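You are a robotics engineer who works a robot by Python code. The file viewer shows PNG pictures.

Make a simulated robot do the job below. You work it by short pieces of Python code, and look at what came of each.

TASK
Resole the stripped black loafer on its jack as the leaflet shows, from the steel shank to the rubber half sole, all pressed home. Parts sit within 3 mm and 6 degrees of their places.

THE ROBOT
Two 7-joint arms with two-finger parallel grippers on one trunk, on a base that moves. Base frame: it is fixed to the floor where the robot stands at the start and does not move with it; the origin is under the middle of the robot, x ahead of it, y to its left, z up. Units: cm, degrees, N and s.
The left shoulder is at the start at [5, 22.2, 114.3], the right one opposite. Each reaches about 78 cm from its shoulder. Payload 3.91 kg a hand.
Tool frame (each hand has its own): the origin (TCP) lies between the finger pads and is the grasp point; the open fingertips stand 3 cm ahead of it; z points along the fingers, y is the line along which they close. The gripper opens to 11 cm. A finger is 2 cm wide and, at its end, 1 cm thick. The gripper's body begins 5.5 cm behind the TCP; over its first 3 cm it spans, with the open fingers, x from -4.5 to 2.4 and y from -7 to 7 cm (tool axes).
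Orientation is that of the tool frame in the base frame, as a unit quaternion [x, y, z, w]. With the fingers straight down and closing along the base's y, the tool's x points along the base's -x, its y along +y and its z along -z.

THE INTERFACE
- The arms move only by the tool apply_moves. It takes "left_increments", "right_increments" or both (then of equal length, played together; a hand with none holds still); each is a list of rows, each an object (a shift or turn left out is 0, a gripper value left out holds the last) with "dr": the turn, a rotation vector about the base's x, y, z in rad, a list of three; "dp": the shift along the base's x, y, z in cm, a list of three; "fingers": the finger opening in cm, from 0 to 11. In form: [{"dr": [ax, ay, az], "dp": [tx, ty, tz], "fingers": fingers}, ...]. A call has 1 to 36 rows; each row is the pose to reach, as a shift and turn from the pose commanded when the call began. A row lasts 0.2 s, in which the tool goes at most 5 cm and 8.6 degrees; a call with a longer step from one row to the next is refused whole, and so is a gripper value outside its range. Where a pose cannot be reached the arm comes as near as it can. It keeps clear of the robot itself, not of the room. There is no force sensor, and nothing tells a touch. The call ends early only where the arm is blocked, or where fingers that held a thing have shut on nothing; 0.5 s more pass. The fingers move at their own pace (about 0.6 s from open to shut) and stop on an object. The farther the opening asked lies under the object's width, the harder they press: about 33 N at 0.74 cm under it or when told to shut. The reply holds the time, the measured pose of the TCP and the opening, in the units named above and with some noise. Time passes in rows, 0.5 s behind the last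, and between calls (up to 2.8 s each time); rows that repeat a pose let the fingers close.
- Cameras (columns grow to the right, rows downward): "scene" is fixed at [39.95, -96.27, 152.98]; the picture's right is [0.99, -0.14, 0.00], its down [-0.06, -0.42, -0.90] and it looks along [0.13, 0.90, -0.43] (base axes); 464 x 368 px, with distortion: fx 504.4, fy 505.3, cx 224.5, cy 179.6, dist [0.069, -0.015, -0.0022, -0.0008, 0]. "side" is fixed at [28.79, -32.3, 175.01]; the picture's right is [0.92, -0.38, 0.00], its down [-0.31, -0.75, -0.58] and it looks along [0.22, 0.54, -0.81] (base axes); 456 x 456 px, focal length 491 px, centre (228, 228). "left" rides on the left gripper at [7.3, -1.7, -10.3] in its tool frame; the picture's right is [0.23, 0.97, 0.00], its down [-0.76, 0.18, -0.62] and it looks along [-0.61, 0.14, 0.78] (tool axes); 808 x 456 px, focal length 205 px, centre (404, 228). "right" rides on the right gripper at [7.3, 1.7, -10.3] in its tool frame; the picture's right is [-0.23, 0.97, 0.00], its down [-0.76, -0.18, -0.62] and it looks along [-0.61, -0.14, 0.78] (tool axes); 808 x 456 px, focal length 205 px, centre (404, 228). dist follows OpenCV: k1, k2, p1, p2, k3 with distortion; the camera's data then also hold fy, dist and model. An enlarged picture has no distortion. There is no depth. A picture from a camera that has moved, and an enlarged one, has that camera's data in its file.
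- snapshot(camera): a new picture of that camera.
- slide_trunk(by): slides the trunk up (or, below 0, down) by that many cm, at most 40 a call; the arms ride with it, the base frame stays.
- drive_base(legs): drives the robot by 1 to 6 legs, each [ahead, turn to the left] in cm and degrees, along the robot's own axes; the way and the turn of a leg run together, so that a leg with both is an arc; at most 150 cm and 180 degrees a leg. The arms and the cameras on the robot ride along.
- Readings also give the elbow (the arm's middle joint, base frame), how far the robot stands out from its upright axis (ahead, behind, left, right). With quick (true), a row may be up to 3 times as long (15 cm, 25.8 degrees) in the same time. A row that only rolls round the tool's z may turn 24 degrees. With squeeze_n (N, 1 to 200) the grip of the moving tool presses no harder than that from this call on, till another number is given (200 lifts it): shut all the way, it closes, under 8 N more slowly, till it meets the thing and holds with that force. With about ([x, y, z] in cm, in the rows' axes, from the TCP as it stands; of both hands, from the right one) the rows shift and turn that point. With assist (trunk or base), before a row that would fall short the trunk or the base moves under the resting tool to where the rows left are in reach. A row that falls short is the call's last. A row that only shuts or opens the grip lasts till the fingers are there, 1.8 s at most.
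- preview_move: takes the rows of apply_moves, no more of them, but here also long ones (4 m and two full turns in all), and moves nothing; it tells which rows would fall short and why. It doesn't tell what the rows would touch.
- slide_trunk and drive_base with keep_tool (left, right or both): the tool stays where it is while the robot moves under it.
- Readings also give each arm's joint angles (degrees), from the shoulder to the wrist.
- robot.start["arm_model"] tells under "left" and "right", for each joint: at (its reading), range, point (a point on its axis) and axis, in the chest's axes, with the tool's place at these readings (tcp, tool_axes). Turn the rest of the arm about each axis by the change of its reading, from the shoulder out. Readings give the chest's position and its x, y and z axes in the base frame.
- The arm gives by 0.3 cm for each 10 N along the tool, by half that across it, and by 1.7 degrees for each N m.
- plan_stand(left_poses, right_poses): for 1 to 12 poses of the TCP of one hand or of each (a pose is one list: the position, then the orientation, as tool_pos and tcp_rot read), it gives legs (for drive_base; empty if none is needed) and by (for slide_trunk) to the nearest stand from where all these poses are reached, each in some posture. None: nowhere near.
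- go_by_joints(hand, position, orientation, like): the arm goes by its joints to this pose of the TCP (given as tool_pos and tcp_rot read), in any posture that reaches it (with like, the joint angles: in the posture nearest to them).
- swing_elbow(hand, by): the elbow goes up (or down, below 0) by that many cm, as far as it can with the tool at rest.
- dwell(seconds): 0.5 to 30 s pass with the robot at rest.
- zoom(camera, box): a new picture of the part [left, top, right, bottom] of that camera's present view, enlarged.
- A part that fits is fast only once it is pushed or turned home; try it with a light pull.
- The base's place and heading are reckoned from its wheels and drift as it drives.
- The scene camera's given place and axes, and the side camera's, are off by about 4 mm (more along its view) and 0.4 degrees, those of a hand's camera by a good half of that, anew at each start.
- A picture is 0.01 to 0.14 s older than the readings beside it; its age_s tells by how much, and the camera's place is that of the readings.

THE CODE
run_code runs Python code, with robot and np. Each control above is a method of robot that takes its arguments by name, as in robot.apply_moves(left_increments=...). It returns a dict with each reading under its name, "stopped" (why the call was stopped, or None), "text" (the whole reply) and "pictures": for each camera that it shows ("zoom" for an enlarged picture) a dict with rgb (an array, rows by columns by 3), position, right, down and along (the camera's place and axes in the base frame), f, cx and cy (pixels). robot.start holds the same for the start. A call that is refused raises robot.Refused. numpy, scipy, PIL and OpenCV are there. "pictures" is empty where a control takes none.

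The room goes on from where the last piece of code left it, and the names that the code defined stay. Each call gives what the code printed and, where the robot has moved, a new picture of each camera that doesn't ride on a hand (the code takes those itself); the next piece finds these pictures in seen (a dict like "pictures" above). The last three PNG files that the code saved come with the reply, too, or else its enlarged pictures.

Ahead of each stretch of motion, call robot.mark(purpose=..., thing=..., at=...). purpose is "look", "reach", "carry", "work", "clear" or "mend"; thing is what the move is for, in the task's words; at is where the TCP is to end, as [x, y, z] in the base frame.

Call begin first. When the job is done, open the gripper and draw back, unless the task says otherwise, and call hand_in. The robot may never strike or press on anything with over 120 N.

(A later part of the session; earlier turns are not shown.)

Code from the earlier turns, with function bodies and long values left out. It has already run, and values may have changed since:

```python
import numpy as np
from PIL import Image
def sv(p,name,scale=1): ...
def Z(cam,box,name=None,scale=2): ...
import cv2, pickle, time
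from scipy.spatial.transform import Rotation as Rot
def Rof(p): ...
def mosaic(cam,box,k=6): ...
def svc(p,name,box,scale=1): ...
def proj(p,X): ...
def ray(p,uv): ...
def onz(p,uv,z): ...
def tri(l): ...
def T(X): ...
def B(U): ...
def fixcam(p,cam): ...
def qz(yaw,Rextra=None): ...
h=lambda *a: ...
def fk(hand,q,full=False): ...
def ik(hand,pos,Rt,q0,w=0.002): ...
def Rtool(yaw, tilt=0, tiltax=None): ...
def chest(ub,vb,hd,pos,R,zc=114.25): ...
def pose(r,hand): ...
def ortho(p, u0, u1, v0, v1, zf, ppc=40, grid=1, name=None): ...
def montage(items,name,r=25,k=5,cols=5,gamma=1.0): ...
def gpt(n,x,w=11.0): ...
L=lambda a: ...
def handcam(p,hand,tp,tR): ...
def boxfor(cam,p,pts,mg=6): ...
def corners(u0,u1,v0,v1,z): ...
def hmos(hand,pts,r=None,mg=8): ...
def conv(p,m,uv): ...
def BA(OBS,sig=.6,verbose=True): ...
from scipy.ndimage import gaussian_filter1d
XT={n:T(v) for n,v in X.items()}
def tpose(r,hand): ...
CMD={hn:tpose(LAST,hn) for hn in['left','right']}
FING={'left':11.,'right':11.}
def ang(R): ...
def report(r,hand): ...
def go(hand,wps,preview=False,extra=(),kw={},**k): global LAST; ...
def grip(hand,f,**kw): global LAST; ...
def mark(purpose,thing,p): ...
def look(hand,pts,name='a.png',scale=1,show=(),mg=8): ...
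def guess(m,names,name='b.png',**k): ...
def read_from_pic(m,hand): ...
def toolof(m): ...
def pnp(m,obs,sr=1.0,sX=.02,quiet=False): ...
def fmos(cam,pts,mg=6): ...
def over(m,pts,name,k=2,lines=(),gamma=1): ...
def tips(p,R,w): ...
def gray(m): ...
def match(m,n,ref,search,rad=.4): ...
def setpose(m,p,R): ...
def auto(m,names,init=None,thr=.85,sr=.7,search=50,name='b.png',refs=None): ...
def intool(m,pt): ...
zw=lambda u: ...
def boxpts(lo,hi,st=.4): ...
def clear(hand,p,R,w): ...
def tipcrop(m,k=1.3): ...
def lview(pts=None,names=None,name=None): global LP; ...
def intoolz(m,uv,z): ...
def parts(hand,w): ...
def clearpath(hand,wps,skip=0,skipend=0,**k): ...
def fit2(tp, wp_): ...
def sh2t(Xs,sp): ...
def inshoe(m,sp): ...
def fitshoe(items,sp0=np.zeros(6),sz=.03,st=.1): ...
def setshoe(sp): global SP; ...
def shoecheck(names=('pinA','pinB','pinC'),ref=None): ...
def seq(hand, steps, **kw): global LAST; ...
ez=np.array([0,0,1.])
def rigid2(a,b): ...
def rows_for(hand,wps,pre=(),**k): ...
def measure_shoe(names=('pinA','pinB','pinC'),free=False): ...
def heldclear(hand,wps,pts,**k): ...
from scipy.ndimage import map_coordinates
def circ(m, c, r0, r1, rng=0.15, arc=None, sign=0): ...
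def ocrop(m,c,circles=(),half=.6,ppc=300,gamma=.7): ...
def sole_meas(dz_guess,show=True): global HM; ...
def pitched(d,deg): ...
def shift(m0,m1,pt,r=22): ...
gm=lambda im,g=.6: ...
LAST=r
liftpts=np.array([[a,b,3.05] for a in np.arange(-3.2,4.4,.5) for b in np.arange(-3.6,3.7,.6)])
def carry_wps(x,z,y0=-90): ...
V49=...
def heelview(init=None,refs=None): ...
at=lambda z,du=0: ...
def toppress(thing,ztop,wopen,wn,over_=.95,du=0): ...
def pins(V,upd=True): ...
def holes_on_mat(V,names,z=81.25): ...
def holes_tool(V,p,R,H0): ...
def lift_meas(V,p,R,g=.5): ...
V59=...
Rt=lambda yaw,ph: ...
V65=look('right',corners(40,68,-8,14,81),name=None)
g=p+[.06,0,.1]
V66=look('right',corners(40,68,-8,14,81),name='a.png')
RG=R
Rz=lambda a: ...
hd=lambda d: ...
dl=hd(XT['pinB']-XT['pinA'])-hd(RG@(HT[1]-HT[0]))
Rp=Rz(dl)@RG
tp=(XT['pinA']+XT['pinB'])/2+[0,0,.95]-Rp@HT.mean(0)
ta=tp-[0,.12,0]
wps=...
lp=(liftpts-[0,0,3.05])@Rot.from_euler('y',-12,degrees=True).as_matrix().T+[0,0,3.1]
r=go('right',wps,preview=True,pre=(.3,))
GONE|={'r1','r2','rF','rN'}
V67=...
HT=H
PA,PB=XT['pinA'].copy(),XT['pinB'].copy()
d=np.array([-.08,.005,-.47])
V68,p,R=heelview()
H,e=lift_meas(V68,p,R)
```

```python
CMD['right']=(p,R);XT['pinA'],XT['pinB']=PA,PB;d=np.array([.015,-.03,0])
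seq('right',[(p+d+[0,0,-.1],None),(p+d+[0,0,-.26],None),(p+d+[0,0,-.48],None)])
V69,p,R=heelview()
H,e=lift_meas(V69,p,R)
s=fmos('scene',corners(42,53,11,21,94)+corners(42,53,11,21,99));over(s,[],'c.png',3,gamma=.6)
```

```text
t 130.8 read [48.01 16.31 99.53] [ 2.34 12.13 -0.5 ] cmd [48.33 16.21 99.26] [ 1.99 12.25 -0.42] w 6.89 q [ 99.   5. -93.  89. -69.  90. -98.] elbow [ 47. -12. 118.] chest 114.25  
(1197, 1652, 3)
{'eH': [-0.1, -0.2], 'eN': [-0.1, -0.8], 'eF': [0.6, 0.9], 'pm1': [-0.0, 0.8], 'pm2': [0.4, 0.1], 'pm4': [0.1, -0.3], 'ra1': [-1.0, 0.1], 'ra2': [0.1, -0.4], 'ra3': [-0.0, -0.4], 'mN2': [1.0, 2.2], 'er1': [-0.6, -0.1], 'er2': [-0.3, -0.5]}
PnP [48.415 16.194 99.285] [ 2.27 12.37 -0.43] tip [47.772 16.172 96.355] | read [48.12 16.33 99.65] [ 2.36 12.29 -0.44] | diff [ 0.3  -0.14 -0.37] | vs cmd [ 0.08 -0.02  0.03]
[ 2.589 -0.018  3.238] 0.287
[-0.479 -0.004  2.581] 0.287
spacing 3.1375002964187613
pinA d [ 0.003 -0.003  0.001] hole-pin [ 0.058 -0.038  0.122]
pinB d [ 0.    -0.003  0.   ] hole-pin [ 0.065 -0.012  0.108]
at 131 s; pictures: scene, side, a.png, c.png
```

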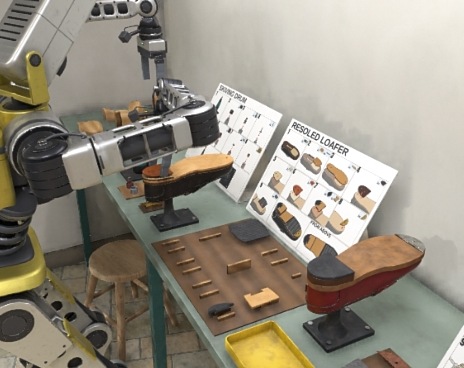

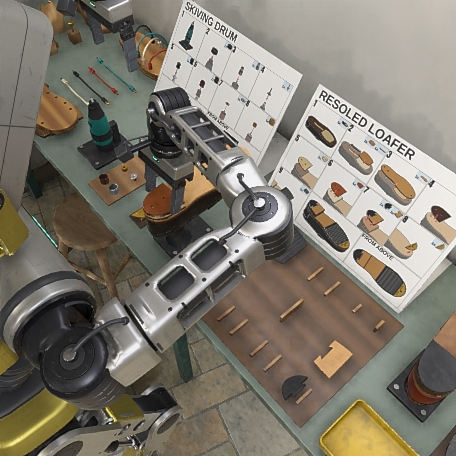

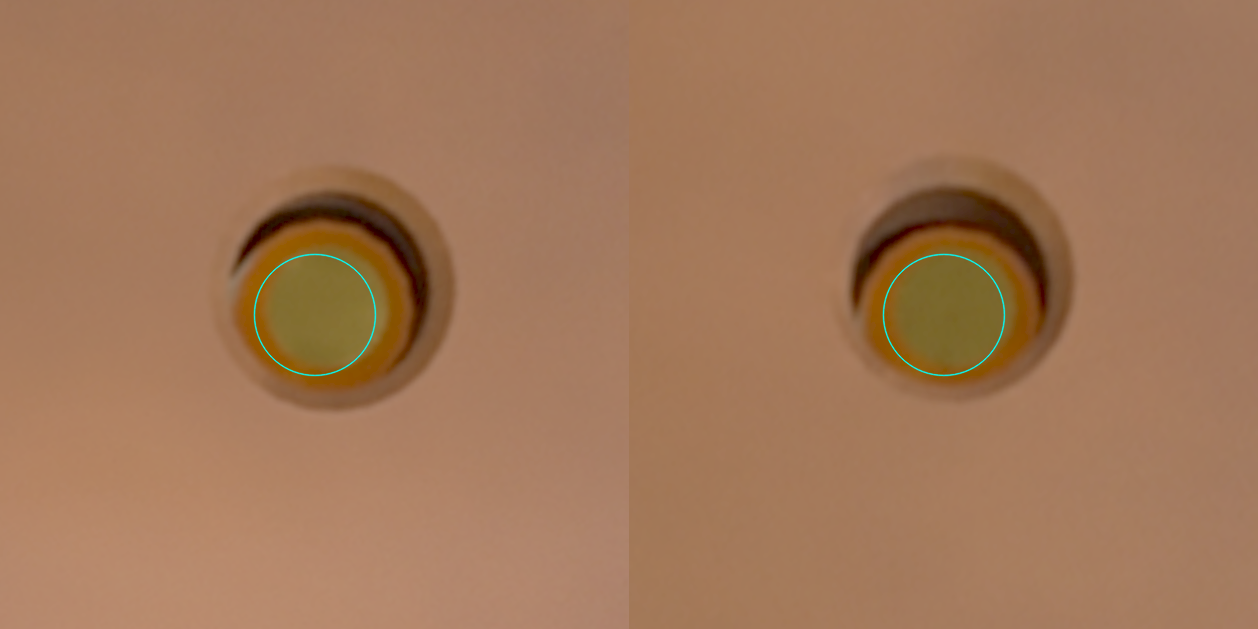

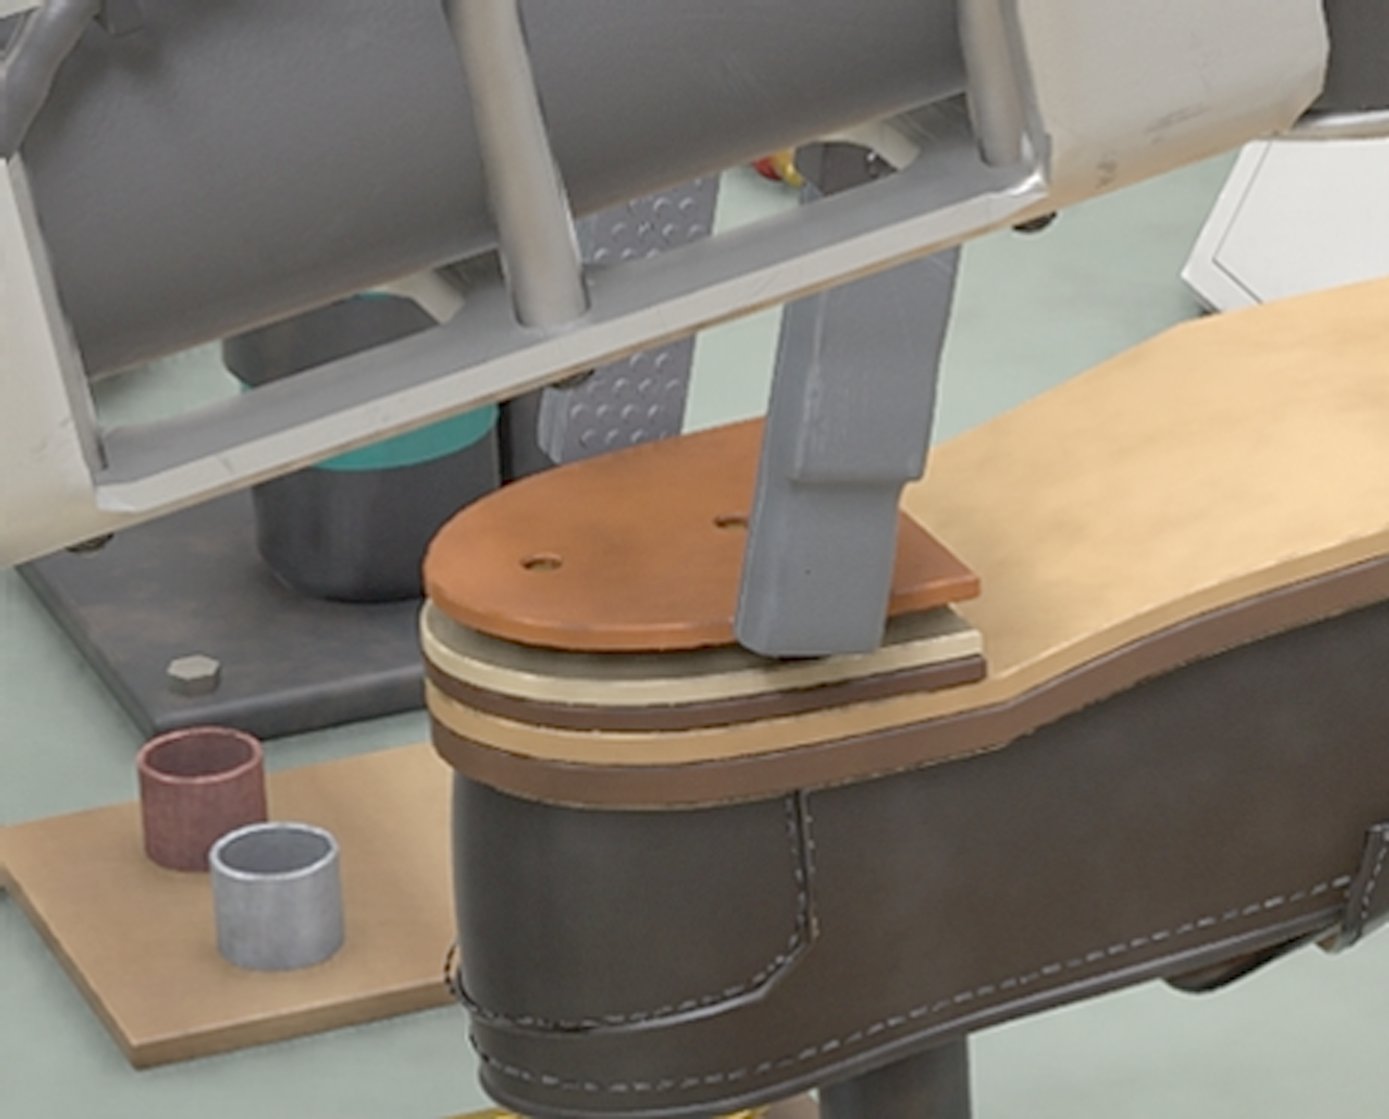

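```python
CMD['right']=(p,R)
g=p+[-.04,0,-.42]
seq('right',[(p+[-.03,0,-.2],None),(g,None)])
mark('work','red heel lift',[47.55,16.2,99.21])
zc=96.13+3.08;R1=Rtool(1.9);q=np.array([47.55,16.2,0])
def rowsP(hand,steps,**kw):
    global LAST
    p0,R0=CMD[hand];rows=[]
    for q_,R_,f in steps:
        row={'dp':L(B(np.array(q_,float)-p0)),'dr':L(B(Rot.from_matrix(R_@R0.T).as_rotvec()))}
        if f is not None: row['fingers']=float(f);FING[hand]=float(f)
        rows.append(row)
    r=robot.apply_moves(**{hand+'_increments':rows},**kw);LAST=r;CMD[hand]=(np.array(steps[-1][0],float),steps[-1][1]);report(r,hand)
    if r['stopped']: print(r['text']);CMD[hand]=tpose(r,hand);raise RuntimeError('stopped')
    return r
rowsP('right',[(g,R,7.7),(g+[-.05,0,.6],R,None),([48.1,16.2,zc+.75],Rt(2,8),None),([47.75,16.2,zc+.75],Rt(1.9,3),3.6),(at(zc+.6),R1,None),(at(zc+.35),R1,None),(at(zc+.05),R1,None),(at(zc-.3),R1,None),(at(zc-.65),R1,None),(at(zc-.95),R1,None)],squeeze_n=200)
V70,p,R=heelview(init=(at(zc),R1));sv(V70,'b.png',1)
s=fmos('scene',corners(42,53,11,21,94)+corners(42,53,11,21,99));over(s,[],'c.png',3,gamma=.6)
pins(V70,False)
```

```text
t 131.2 read [48.17 16.3  99.27] [ 2.34 12.13 -0.5 ] cmd [48.38 16.19 98.87] [ 2.27 12.37 -0.43] w 6.89 q [ 98.   5. -93.  89. -70.  90. -98.] elbow [ 47. -12. 119.] chest 114.26  
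t 133.9 read [47.19 16.33 99.52] [ 1.94 -0.36  0.06] cmd [47.55 16.2  98.26] [ 1.9  0.  -0. ] w 3.62 q [103.   6. -95.  99. -78.  84. -89.] elbow [ 47. -12. 121.] chest 114.43  
(1256, 1813, 3)
{'eH': [0.1, 0.1], 'eN': [0.1, -0.0], 'eF': [-0.1, -0.4], 'pm1': [-0.0, 0.1], 'pm2': [0.1, -0.2], 'pm3': [-0.2, -0.1], 'pm4': [0.1, -0.0], 'ra1': [-0.0, -0.0], 'ra2': [0.1, 0.1], 'ra3': [-0.2, 0.1], 'ra4': [-0.0, -0.2], 'ra5': [0.1, 0.0], 'ra7': [0.1, -0.0], 'mN2': [0.1, -0.3], 'bolt': [-0.0, 0.7], 'er1': [0.0, 0.2], 'er2': [-0.2, -0.0]}
PnP [47.516 16.28  99.204] [ 1.79 -0.38  0.04] tip [47.536 16.282 96.204] | read [47.31 16.43 99.47] [ 1.88 -0.4   0.17] | diff [ 0.2  -0.15 -0.26] | vs cmd [-0.03  0.08  0.94]
pinA [-0.003  0.015  0.   ] 0.259 [0.006 0.009 0.   ] 0.168
pinB [0.003 0.042 0.   ] 0.231 [0.006 0.009 0.   ] 0.175
at 134 s; pictures: scene, side, b.png, c.png, a.png
```

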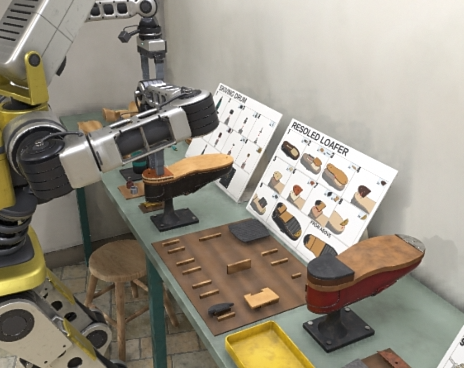

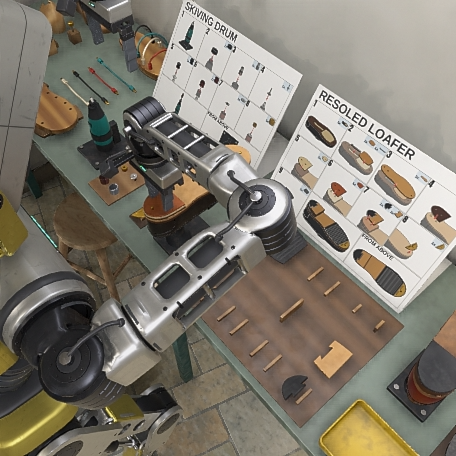

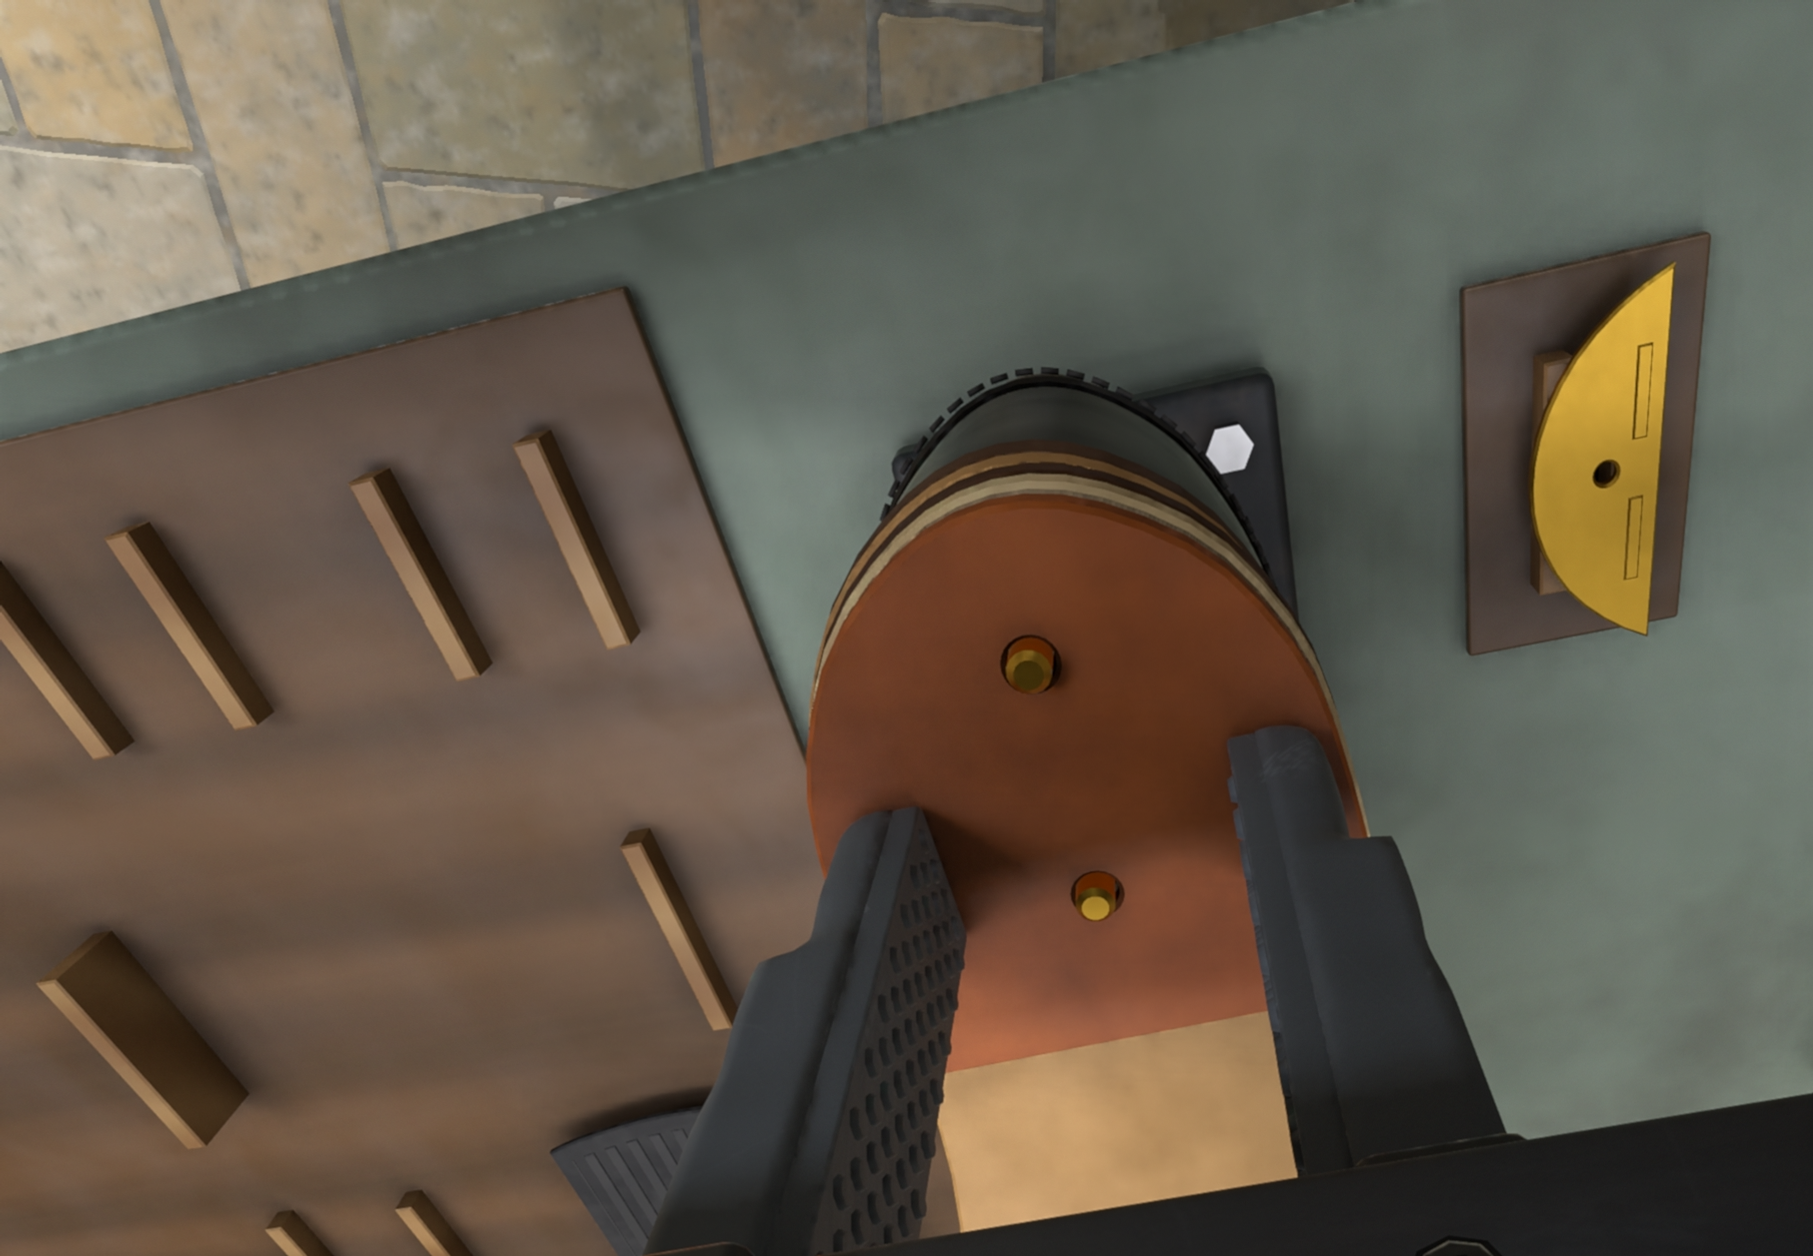

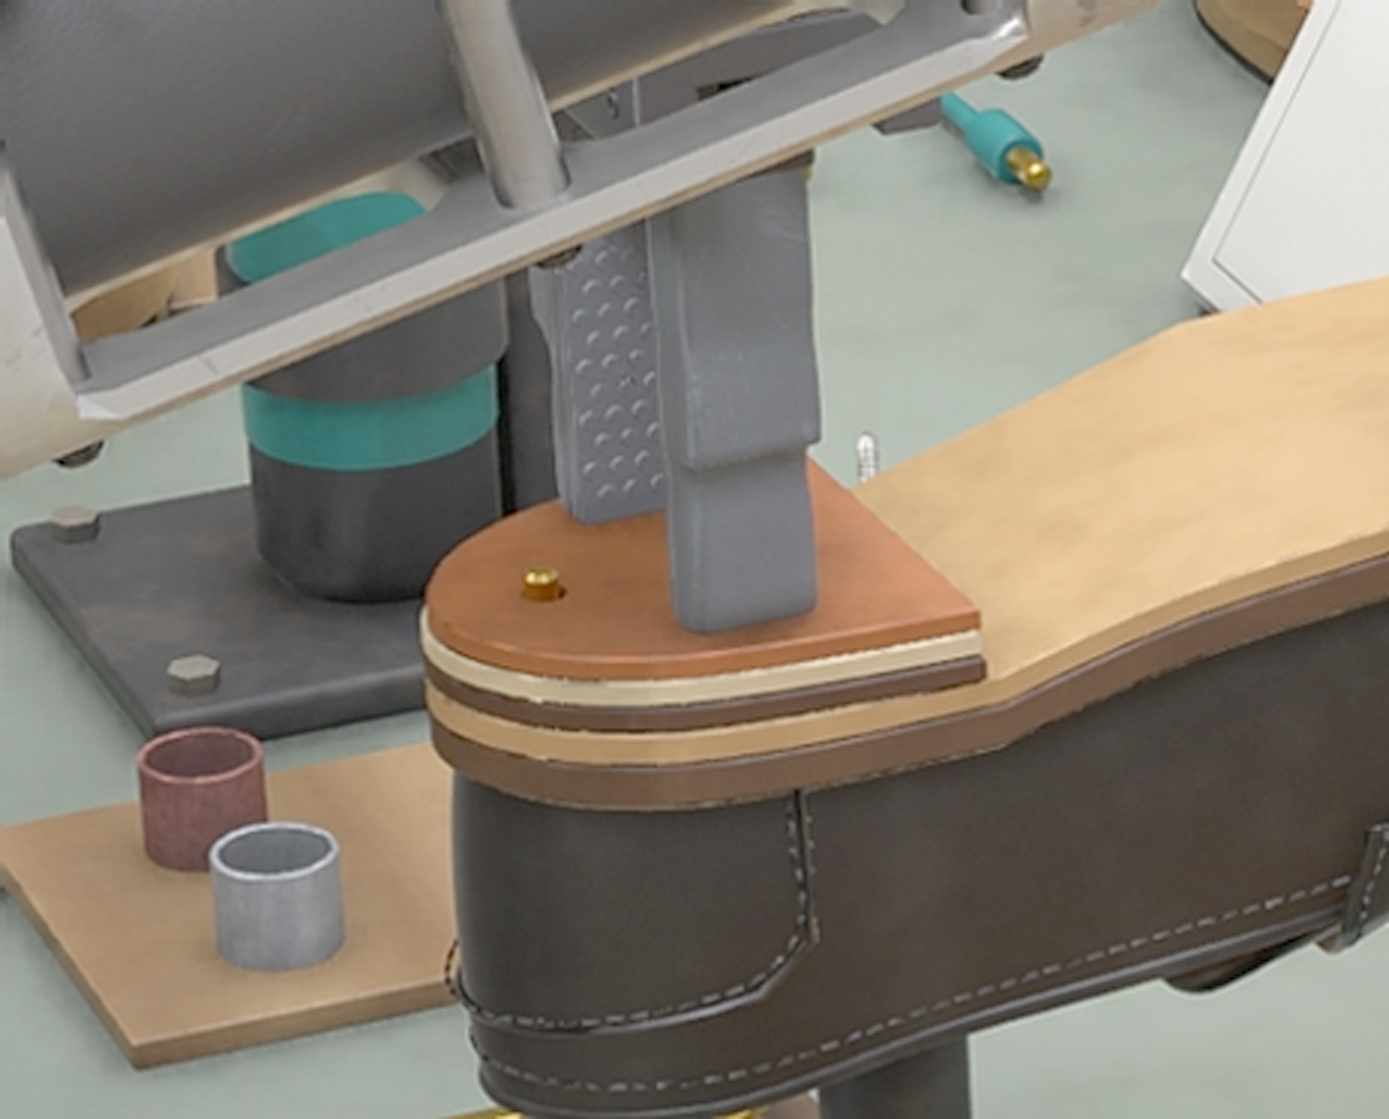

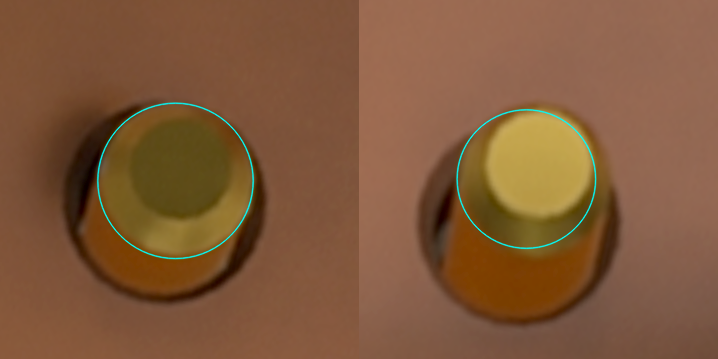

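```python
for n in('pinA','pinB'): XT[n]=XT[n]+[.006,.009,0]
def plane_img(m,o,ex,ey,x0,x1,y0,y1,ppc=100,g=.6):
    xs=x1-(np.arange(int(round((x1-x0)*ppc)))+.5)/ppc;ys=y1-(np.arange(int(round((y1-y0)*ppc)))+.5)/ppc
    Y,X=np.meshgrid(ys,xs);P=o+X[...,None]*ex+Y[...,None]*ey
    uv=proj(m,B(P)).astype(np.float32)-.5
    return gm(cv2.remap(m['rgb'],uv[...,0],uv[...,1],cv2.INTER_CUBIC),g).copy()
FR={}
for nm,V,H_ in [('dark',V49,np.array([[2.484,0.002,2.59],[-0.639,0.013,2.59]])),('cream',V59,np.array([[2.579,-.010,2.574],[-.541,.01,2.58]])),('red',V67,np.array([[2.587,-.015,3.237],[-.479,-.001,2.581]]))]:
    pp,RR=toolof(V);a,b=pp+RR@H_[0],pp+RR@H_[1];C_=T(V['C']);k=3.123/np.linalg.norm(b-a);a=C_+(a-C_)*k;b=C_+(b-C_)*k
    ex=(b-a)/np.linalg.norm(b-a);ey=np.cross(ez,ex);ey/=np.linalg.norm(ey);FR[nm]=(V,a,ex,ey);print(nm,k,(C_-a)@ex,(C_-a)@ey,(C_-a)[2])
ims=[plane_img(V,a-.06*ez,ex,ey,-2.5,6,-4,4,ppc=80) for V,a,ex,ey in FR.values()]
Image.fromarray(np.hstack(ims)).save('a.png')
from scipy.signal import find_peaks
def edges(m,P0,d,t0,t1,n=3,st=.004,sg=2):
    t=np.arange(t0,t1,st);uv=proj(m,B(P0+t[:,None]*d))-.5;I=np.stack([map_coordinates(np.sqrt(m['rgb'][...,c].astype(np.float32)),uv.T[::-1],order=1) for c in range(3)],1)
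    G=np.linalg.norm(gaussian_filter1d(I,sg,axis=0,order=1),axis=1);pk,_=find_peaks(G);pk=sorted(sorted(pk,key=lambda i:-G[i])[:n]);return [(round(float(t[i]),3),round(float(G[i]),2)) for i in pk]
for nm,(V,a,ex,ey) in FR.items():
    o=a-.06*ez;print(nm)
    for y in(-2,0,2): print(' front',y,edges(V,o+y*ey,ex,5.3,5.8,2))
    print(' rear',edges(V,o,-ex,1.5,2.1,3))
    for x_ in (0,.85,2,3.1,5.3): print(' x',x_,'L',edges(V,o+x_*ex,ey,2.4,3.9,2),'R',edges(V,o+x_*ex,-ey,2.4,3.9,2))
```

```text
dark 0.9999937969202436 -4.831781346353382 1.9212182971593041 13.1393293790114
cream 1.0009391228750082 -4.760857079980118 2.002503625758753 13.127639709556675
red 0.9960373176373072 -1.7304162043560594 1.9268834926287661 14.422492561576036
dark
 front -2 [(5.628, 0.7), (5.68, 0.04)]
 front 0 [(5.564, 0.03), (5.632, 0.56)]
 front 2 [(5.628, 0.6), (5.672, 0.04)]
 rear [(1.732, 0.19), (1.804, 0.05), (1.864, 0.76)]
 x 0 L [(2.68, 0.29), (2.812, 0.64)] R [(2.692, 0.09), (2.792, 0.58)]
 x 0.85 L [(3.084, 0.41), (3.164, 1.04)] R [(3.104, 0.09), (3.144, 0.99)]
 x 2 L [(3.352, 0.73), (3.392, 1.63)] R [(3.392, 1.81), (3.488, 1.37)]
 x 3.1 L [(3.488, 0.81), (3.532, 1.4)] R [(3.504, 0.58), (3.536, 0.62)]
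 x 5.3 L [(3.628, 0.34), (3.672, 1.01)] R [(3.64, 0.2), (3.684, 0.23)]
cream
 front -2 [(5.62, 0.18), (5.676, 0.03)]
 front 0 [(5.368, 0.02), (5.596, 0.3)]
 front 2 [(5.548, 0.04), (5.588, 0.34)]
 rear [(1.7, 0.08), (1.776, 0.22), (1.84, 1.07)]
 x 0 L [(2.764, 0.96), (3.048, 0.94)] R [(2.66, 0.1), (2.724, 0.38)]
 x 0.85 L [(3.148, 1.26), (3.248, 1.14)] R [(3.072, 0.04), (3.124, 0.25)]
 x 2 L [(3.316, 0.9), (3.396, 1.06)] R [(3.376, 1.04), (3.452, 1.14)]
 x 3.1 L [(3.456, 1.07), (3.5, 0.68)] R [(3.488, 0.74), (3.836, 0.27)]
 x 5.3 L [(3.592, 0.32), (3.872, 0.65)] R [(3.672, 0.83), (3.848, 0.06)]
red
 front -2 [(5.532, 0.06), (5.572, 0.56)]
 front 0 [(5.496, 0.03), (5.568, 0.29)]
 front 2 [(5.532, 0.07), (5.568, 0.37)]
 rear [(1.672, 0.3), (1.728, 0.47), (1.816, 0.7)]
 x 0 L [(2.796, 0.69), (3.032, 0.61)] R [(2.664, 0.38), (2.868, 0.61)]
 x 0.85 L [(3.008, 0.42), (3.068, 0.48)] R [(3.02, 0.07), (3.068, 0.54)]
 x 2 L [(3.28, 0.74), (3.324, 1.07)] R [(3.324, 1.28), (3.476, 1.11)]
 x 3.1 L [(3.42, 0.81), (3.456, 1.11)] R [(3.432, 0.55), (3.46, 0.66)]
 x 5.3 L [(3.604, 0.71), (3.844, 0.43)] R [(3.568, 0.07), (3.612, 0.26)]
at 134 s; pictures: a.png
```

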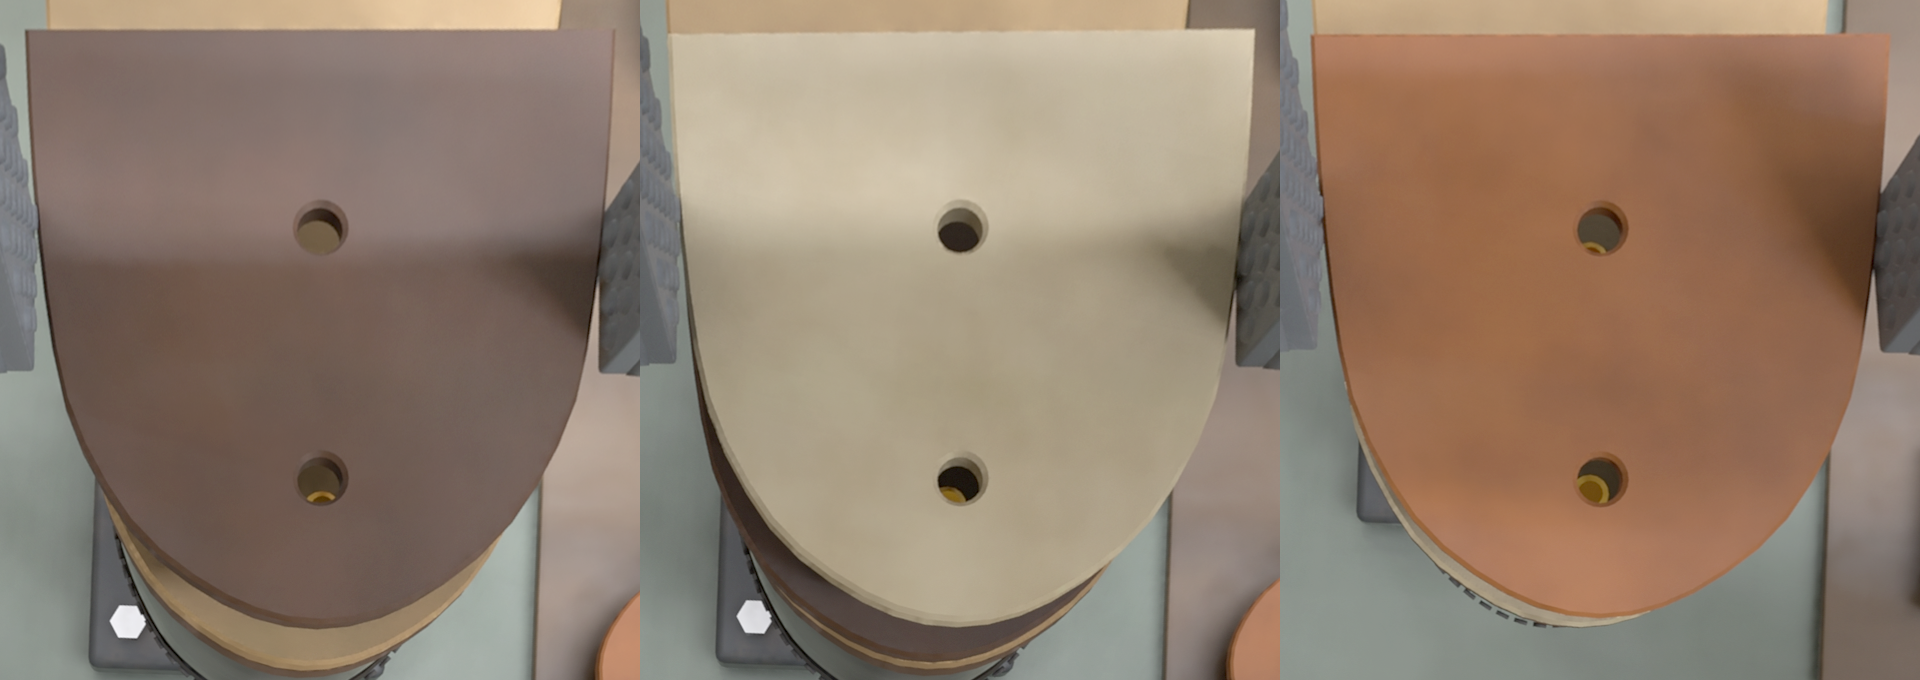

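```python
V,a,ex,ey=FR['red'];o=a-.06*ez
# red outline from the picture on the mat (clean background)
pp,RR=toolof(V66);H_=np.array([[2.587,-.015,3.237],[-.479,-.001,2.581]]);a,b=pp+RR@H_[0],pp+RR@H_[1];C_=T(V66['C']);k=3.123/np.linalg.norm(b-a);a=C_+(a-C_)*k;b=C_+(b-C_)*k
ex=(b-a)/np.linalg.norm(b-a);ey=np.cross(ez,ex);o=a-.06*ez
th=np.arange(48,313,1.5);rr=[]
red=V66['rgb'][...,0].astype(np.float32)-V66['rgb'][...,2]
for t_ in np.radians(th):
    d=np.cos(t_)*ex+np.sin(t_)*ey;t=np.arange(2.8,5.3,.004);uv=proj(V66,B(o+2*ex+t[:,None]*d))-.5;I=map_coordinates(red,uv.T[::-1],order=1)
    i=np.where(I>48)[0];i=i[np.r_[True,np.diff(i)<5].cumprod()>0].max();e_=edges(V66,o+2*ex,d,t[i]-.06,t[i]+.06,2);rr.append((t[i],)+tuple(x[0] for x in e_)+(np.nan,)*(2-len(e_)))
rr=np.array(rr);print(np.c_[th,rr,rr[::-1]][:90:4].round(3))
Image.fromarray(plane_img(V66,o,ex,ey,-2.5,6,-4,4,ppc=160)).save('a.png')
SDq=fmos('side',corners(41,61,-30,-22,81));SCq=fmos('scene',corners(41,61,-30,-22,80)+corners(41,61,-30,-22,83))
over(SDq,[],'b.png',2.5,gamma=.55)
```

```text
[[ 48.      4.86    4.852     nan   4.852   4.808   4.86 ]
 [ 54.      4.416   4.364   4.424   4.412   4.38    4.424]
 [ 60.      3.512   3.476   3.552   4.084   4.052   4.092]
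 [ 66.      3.328   3.308   3.364   3.772   3.752   3.8  ]
 [ 72.      3.236   3.232   3.272   3.576   3.544   3.612]
 [ 78.      3.136   3.108   3.172   3.448   3.468   3.496]
 [ 84.      3.124   3.132   3.168   3.328   3.328   3.368]
 [ 90.      3.26    3.276   3.312   3.288   3.296   3.336]
 [ 96.      3.292   3.244   3.304   3.28    3.26    3.308]
 [102.      3.268   3.22    3.28    3.264   3.24    3.28 ]
 [108.      3.284   3.236   3.288   3.28    3.244   3.292]
 [114.      3.28    3.228   3.288   3.276   3.24    3.284]
 [120.      3.3     3.248   3.304   3.3     3.256   3.308]
 [126.      3.328   3.276   3.328   3.32    3.284   3.328]
 [132.      3.372   3.32    3.372   3.364   3.324   3.368]
 [138.      3.428   3.376   3.432   3.424   3.376   3.428]
 [144.      3.472   3.42    3.484   3.46    3.42    3.468]
 [150.      3.512   3.46    3.516   3.504   3.46    3.504]
 [156.      3.564   3.512   3.576   3.56    3.512   3.564]
 [162.      3.624   3.572   3.628   3.612   3.568   3.62 ]
 [168.      3.684   3.632   3.684   3.676   3.624   3.684]
 [174.      3.72    3.668   3.724   3.716   3.668   3.724]
 [180.      3.732   3.68    3.736   3.732   3.68    3.736]]
at 134 s; pictures: a.png, b.png
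```

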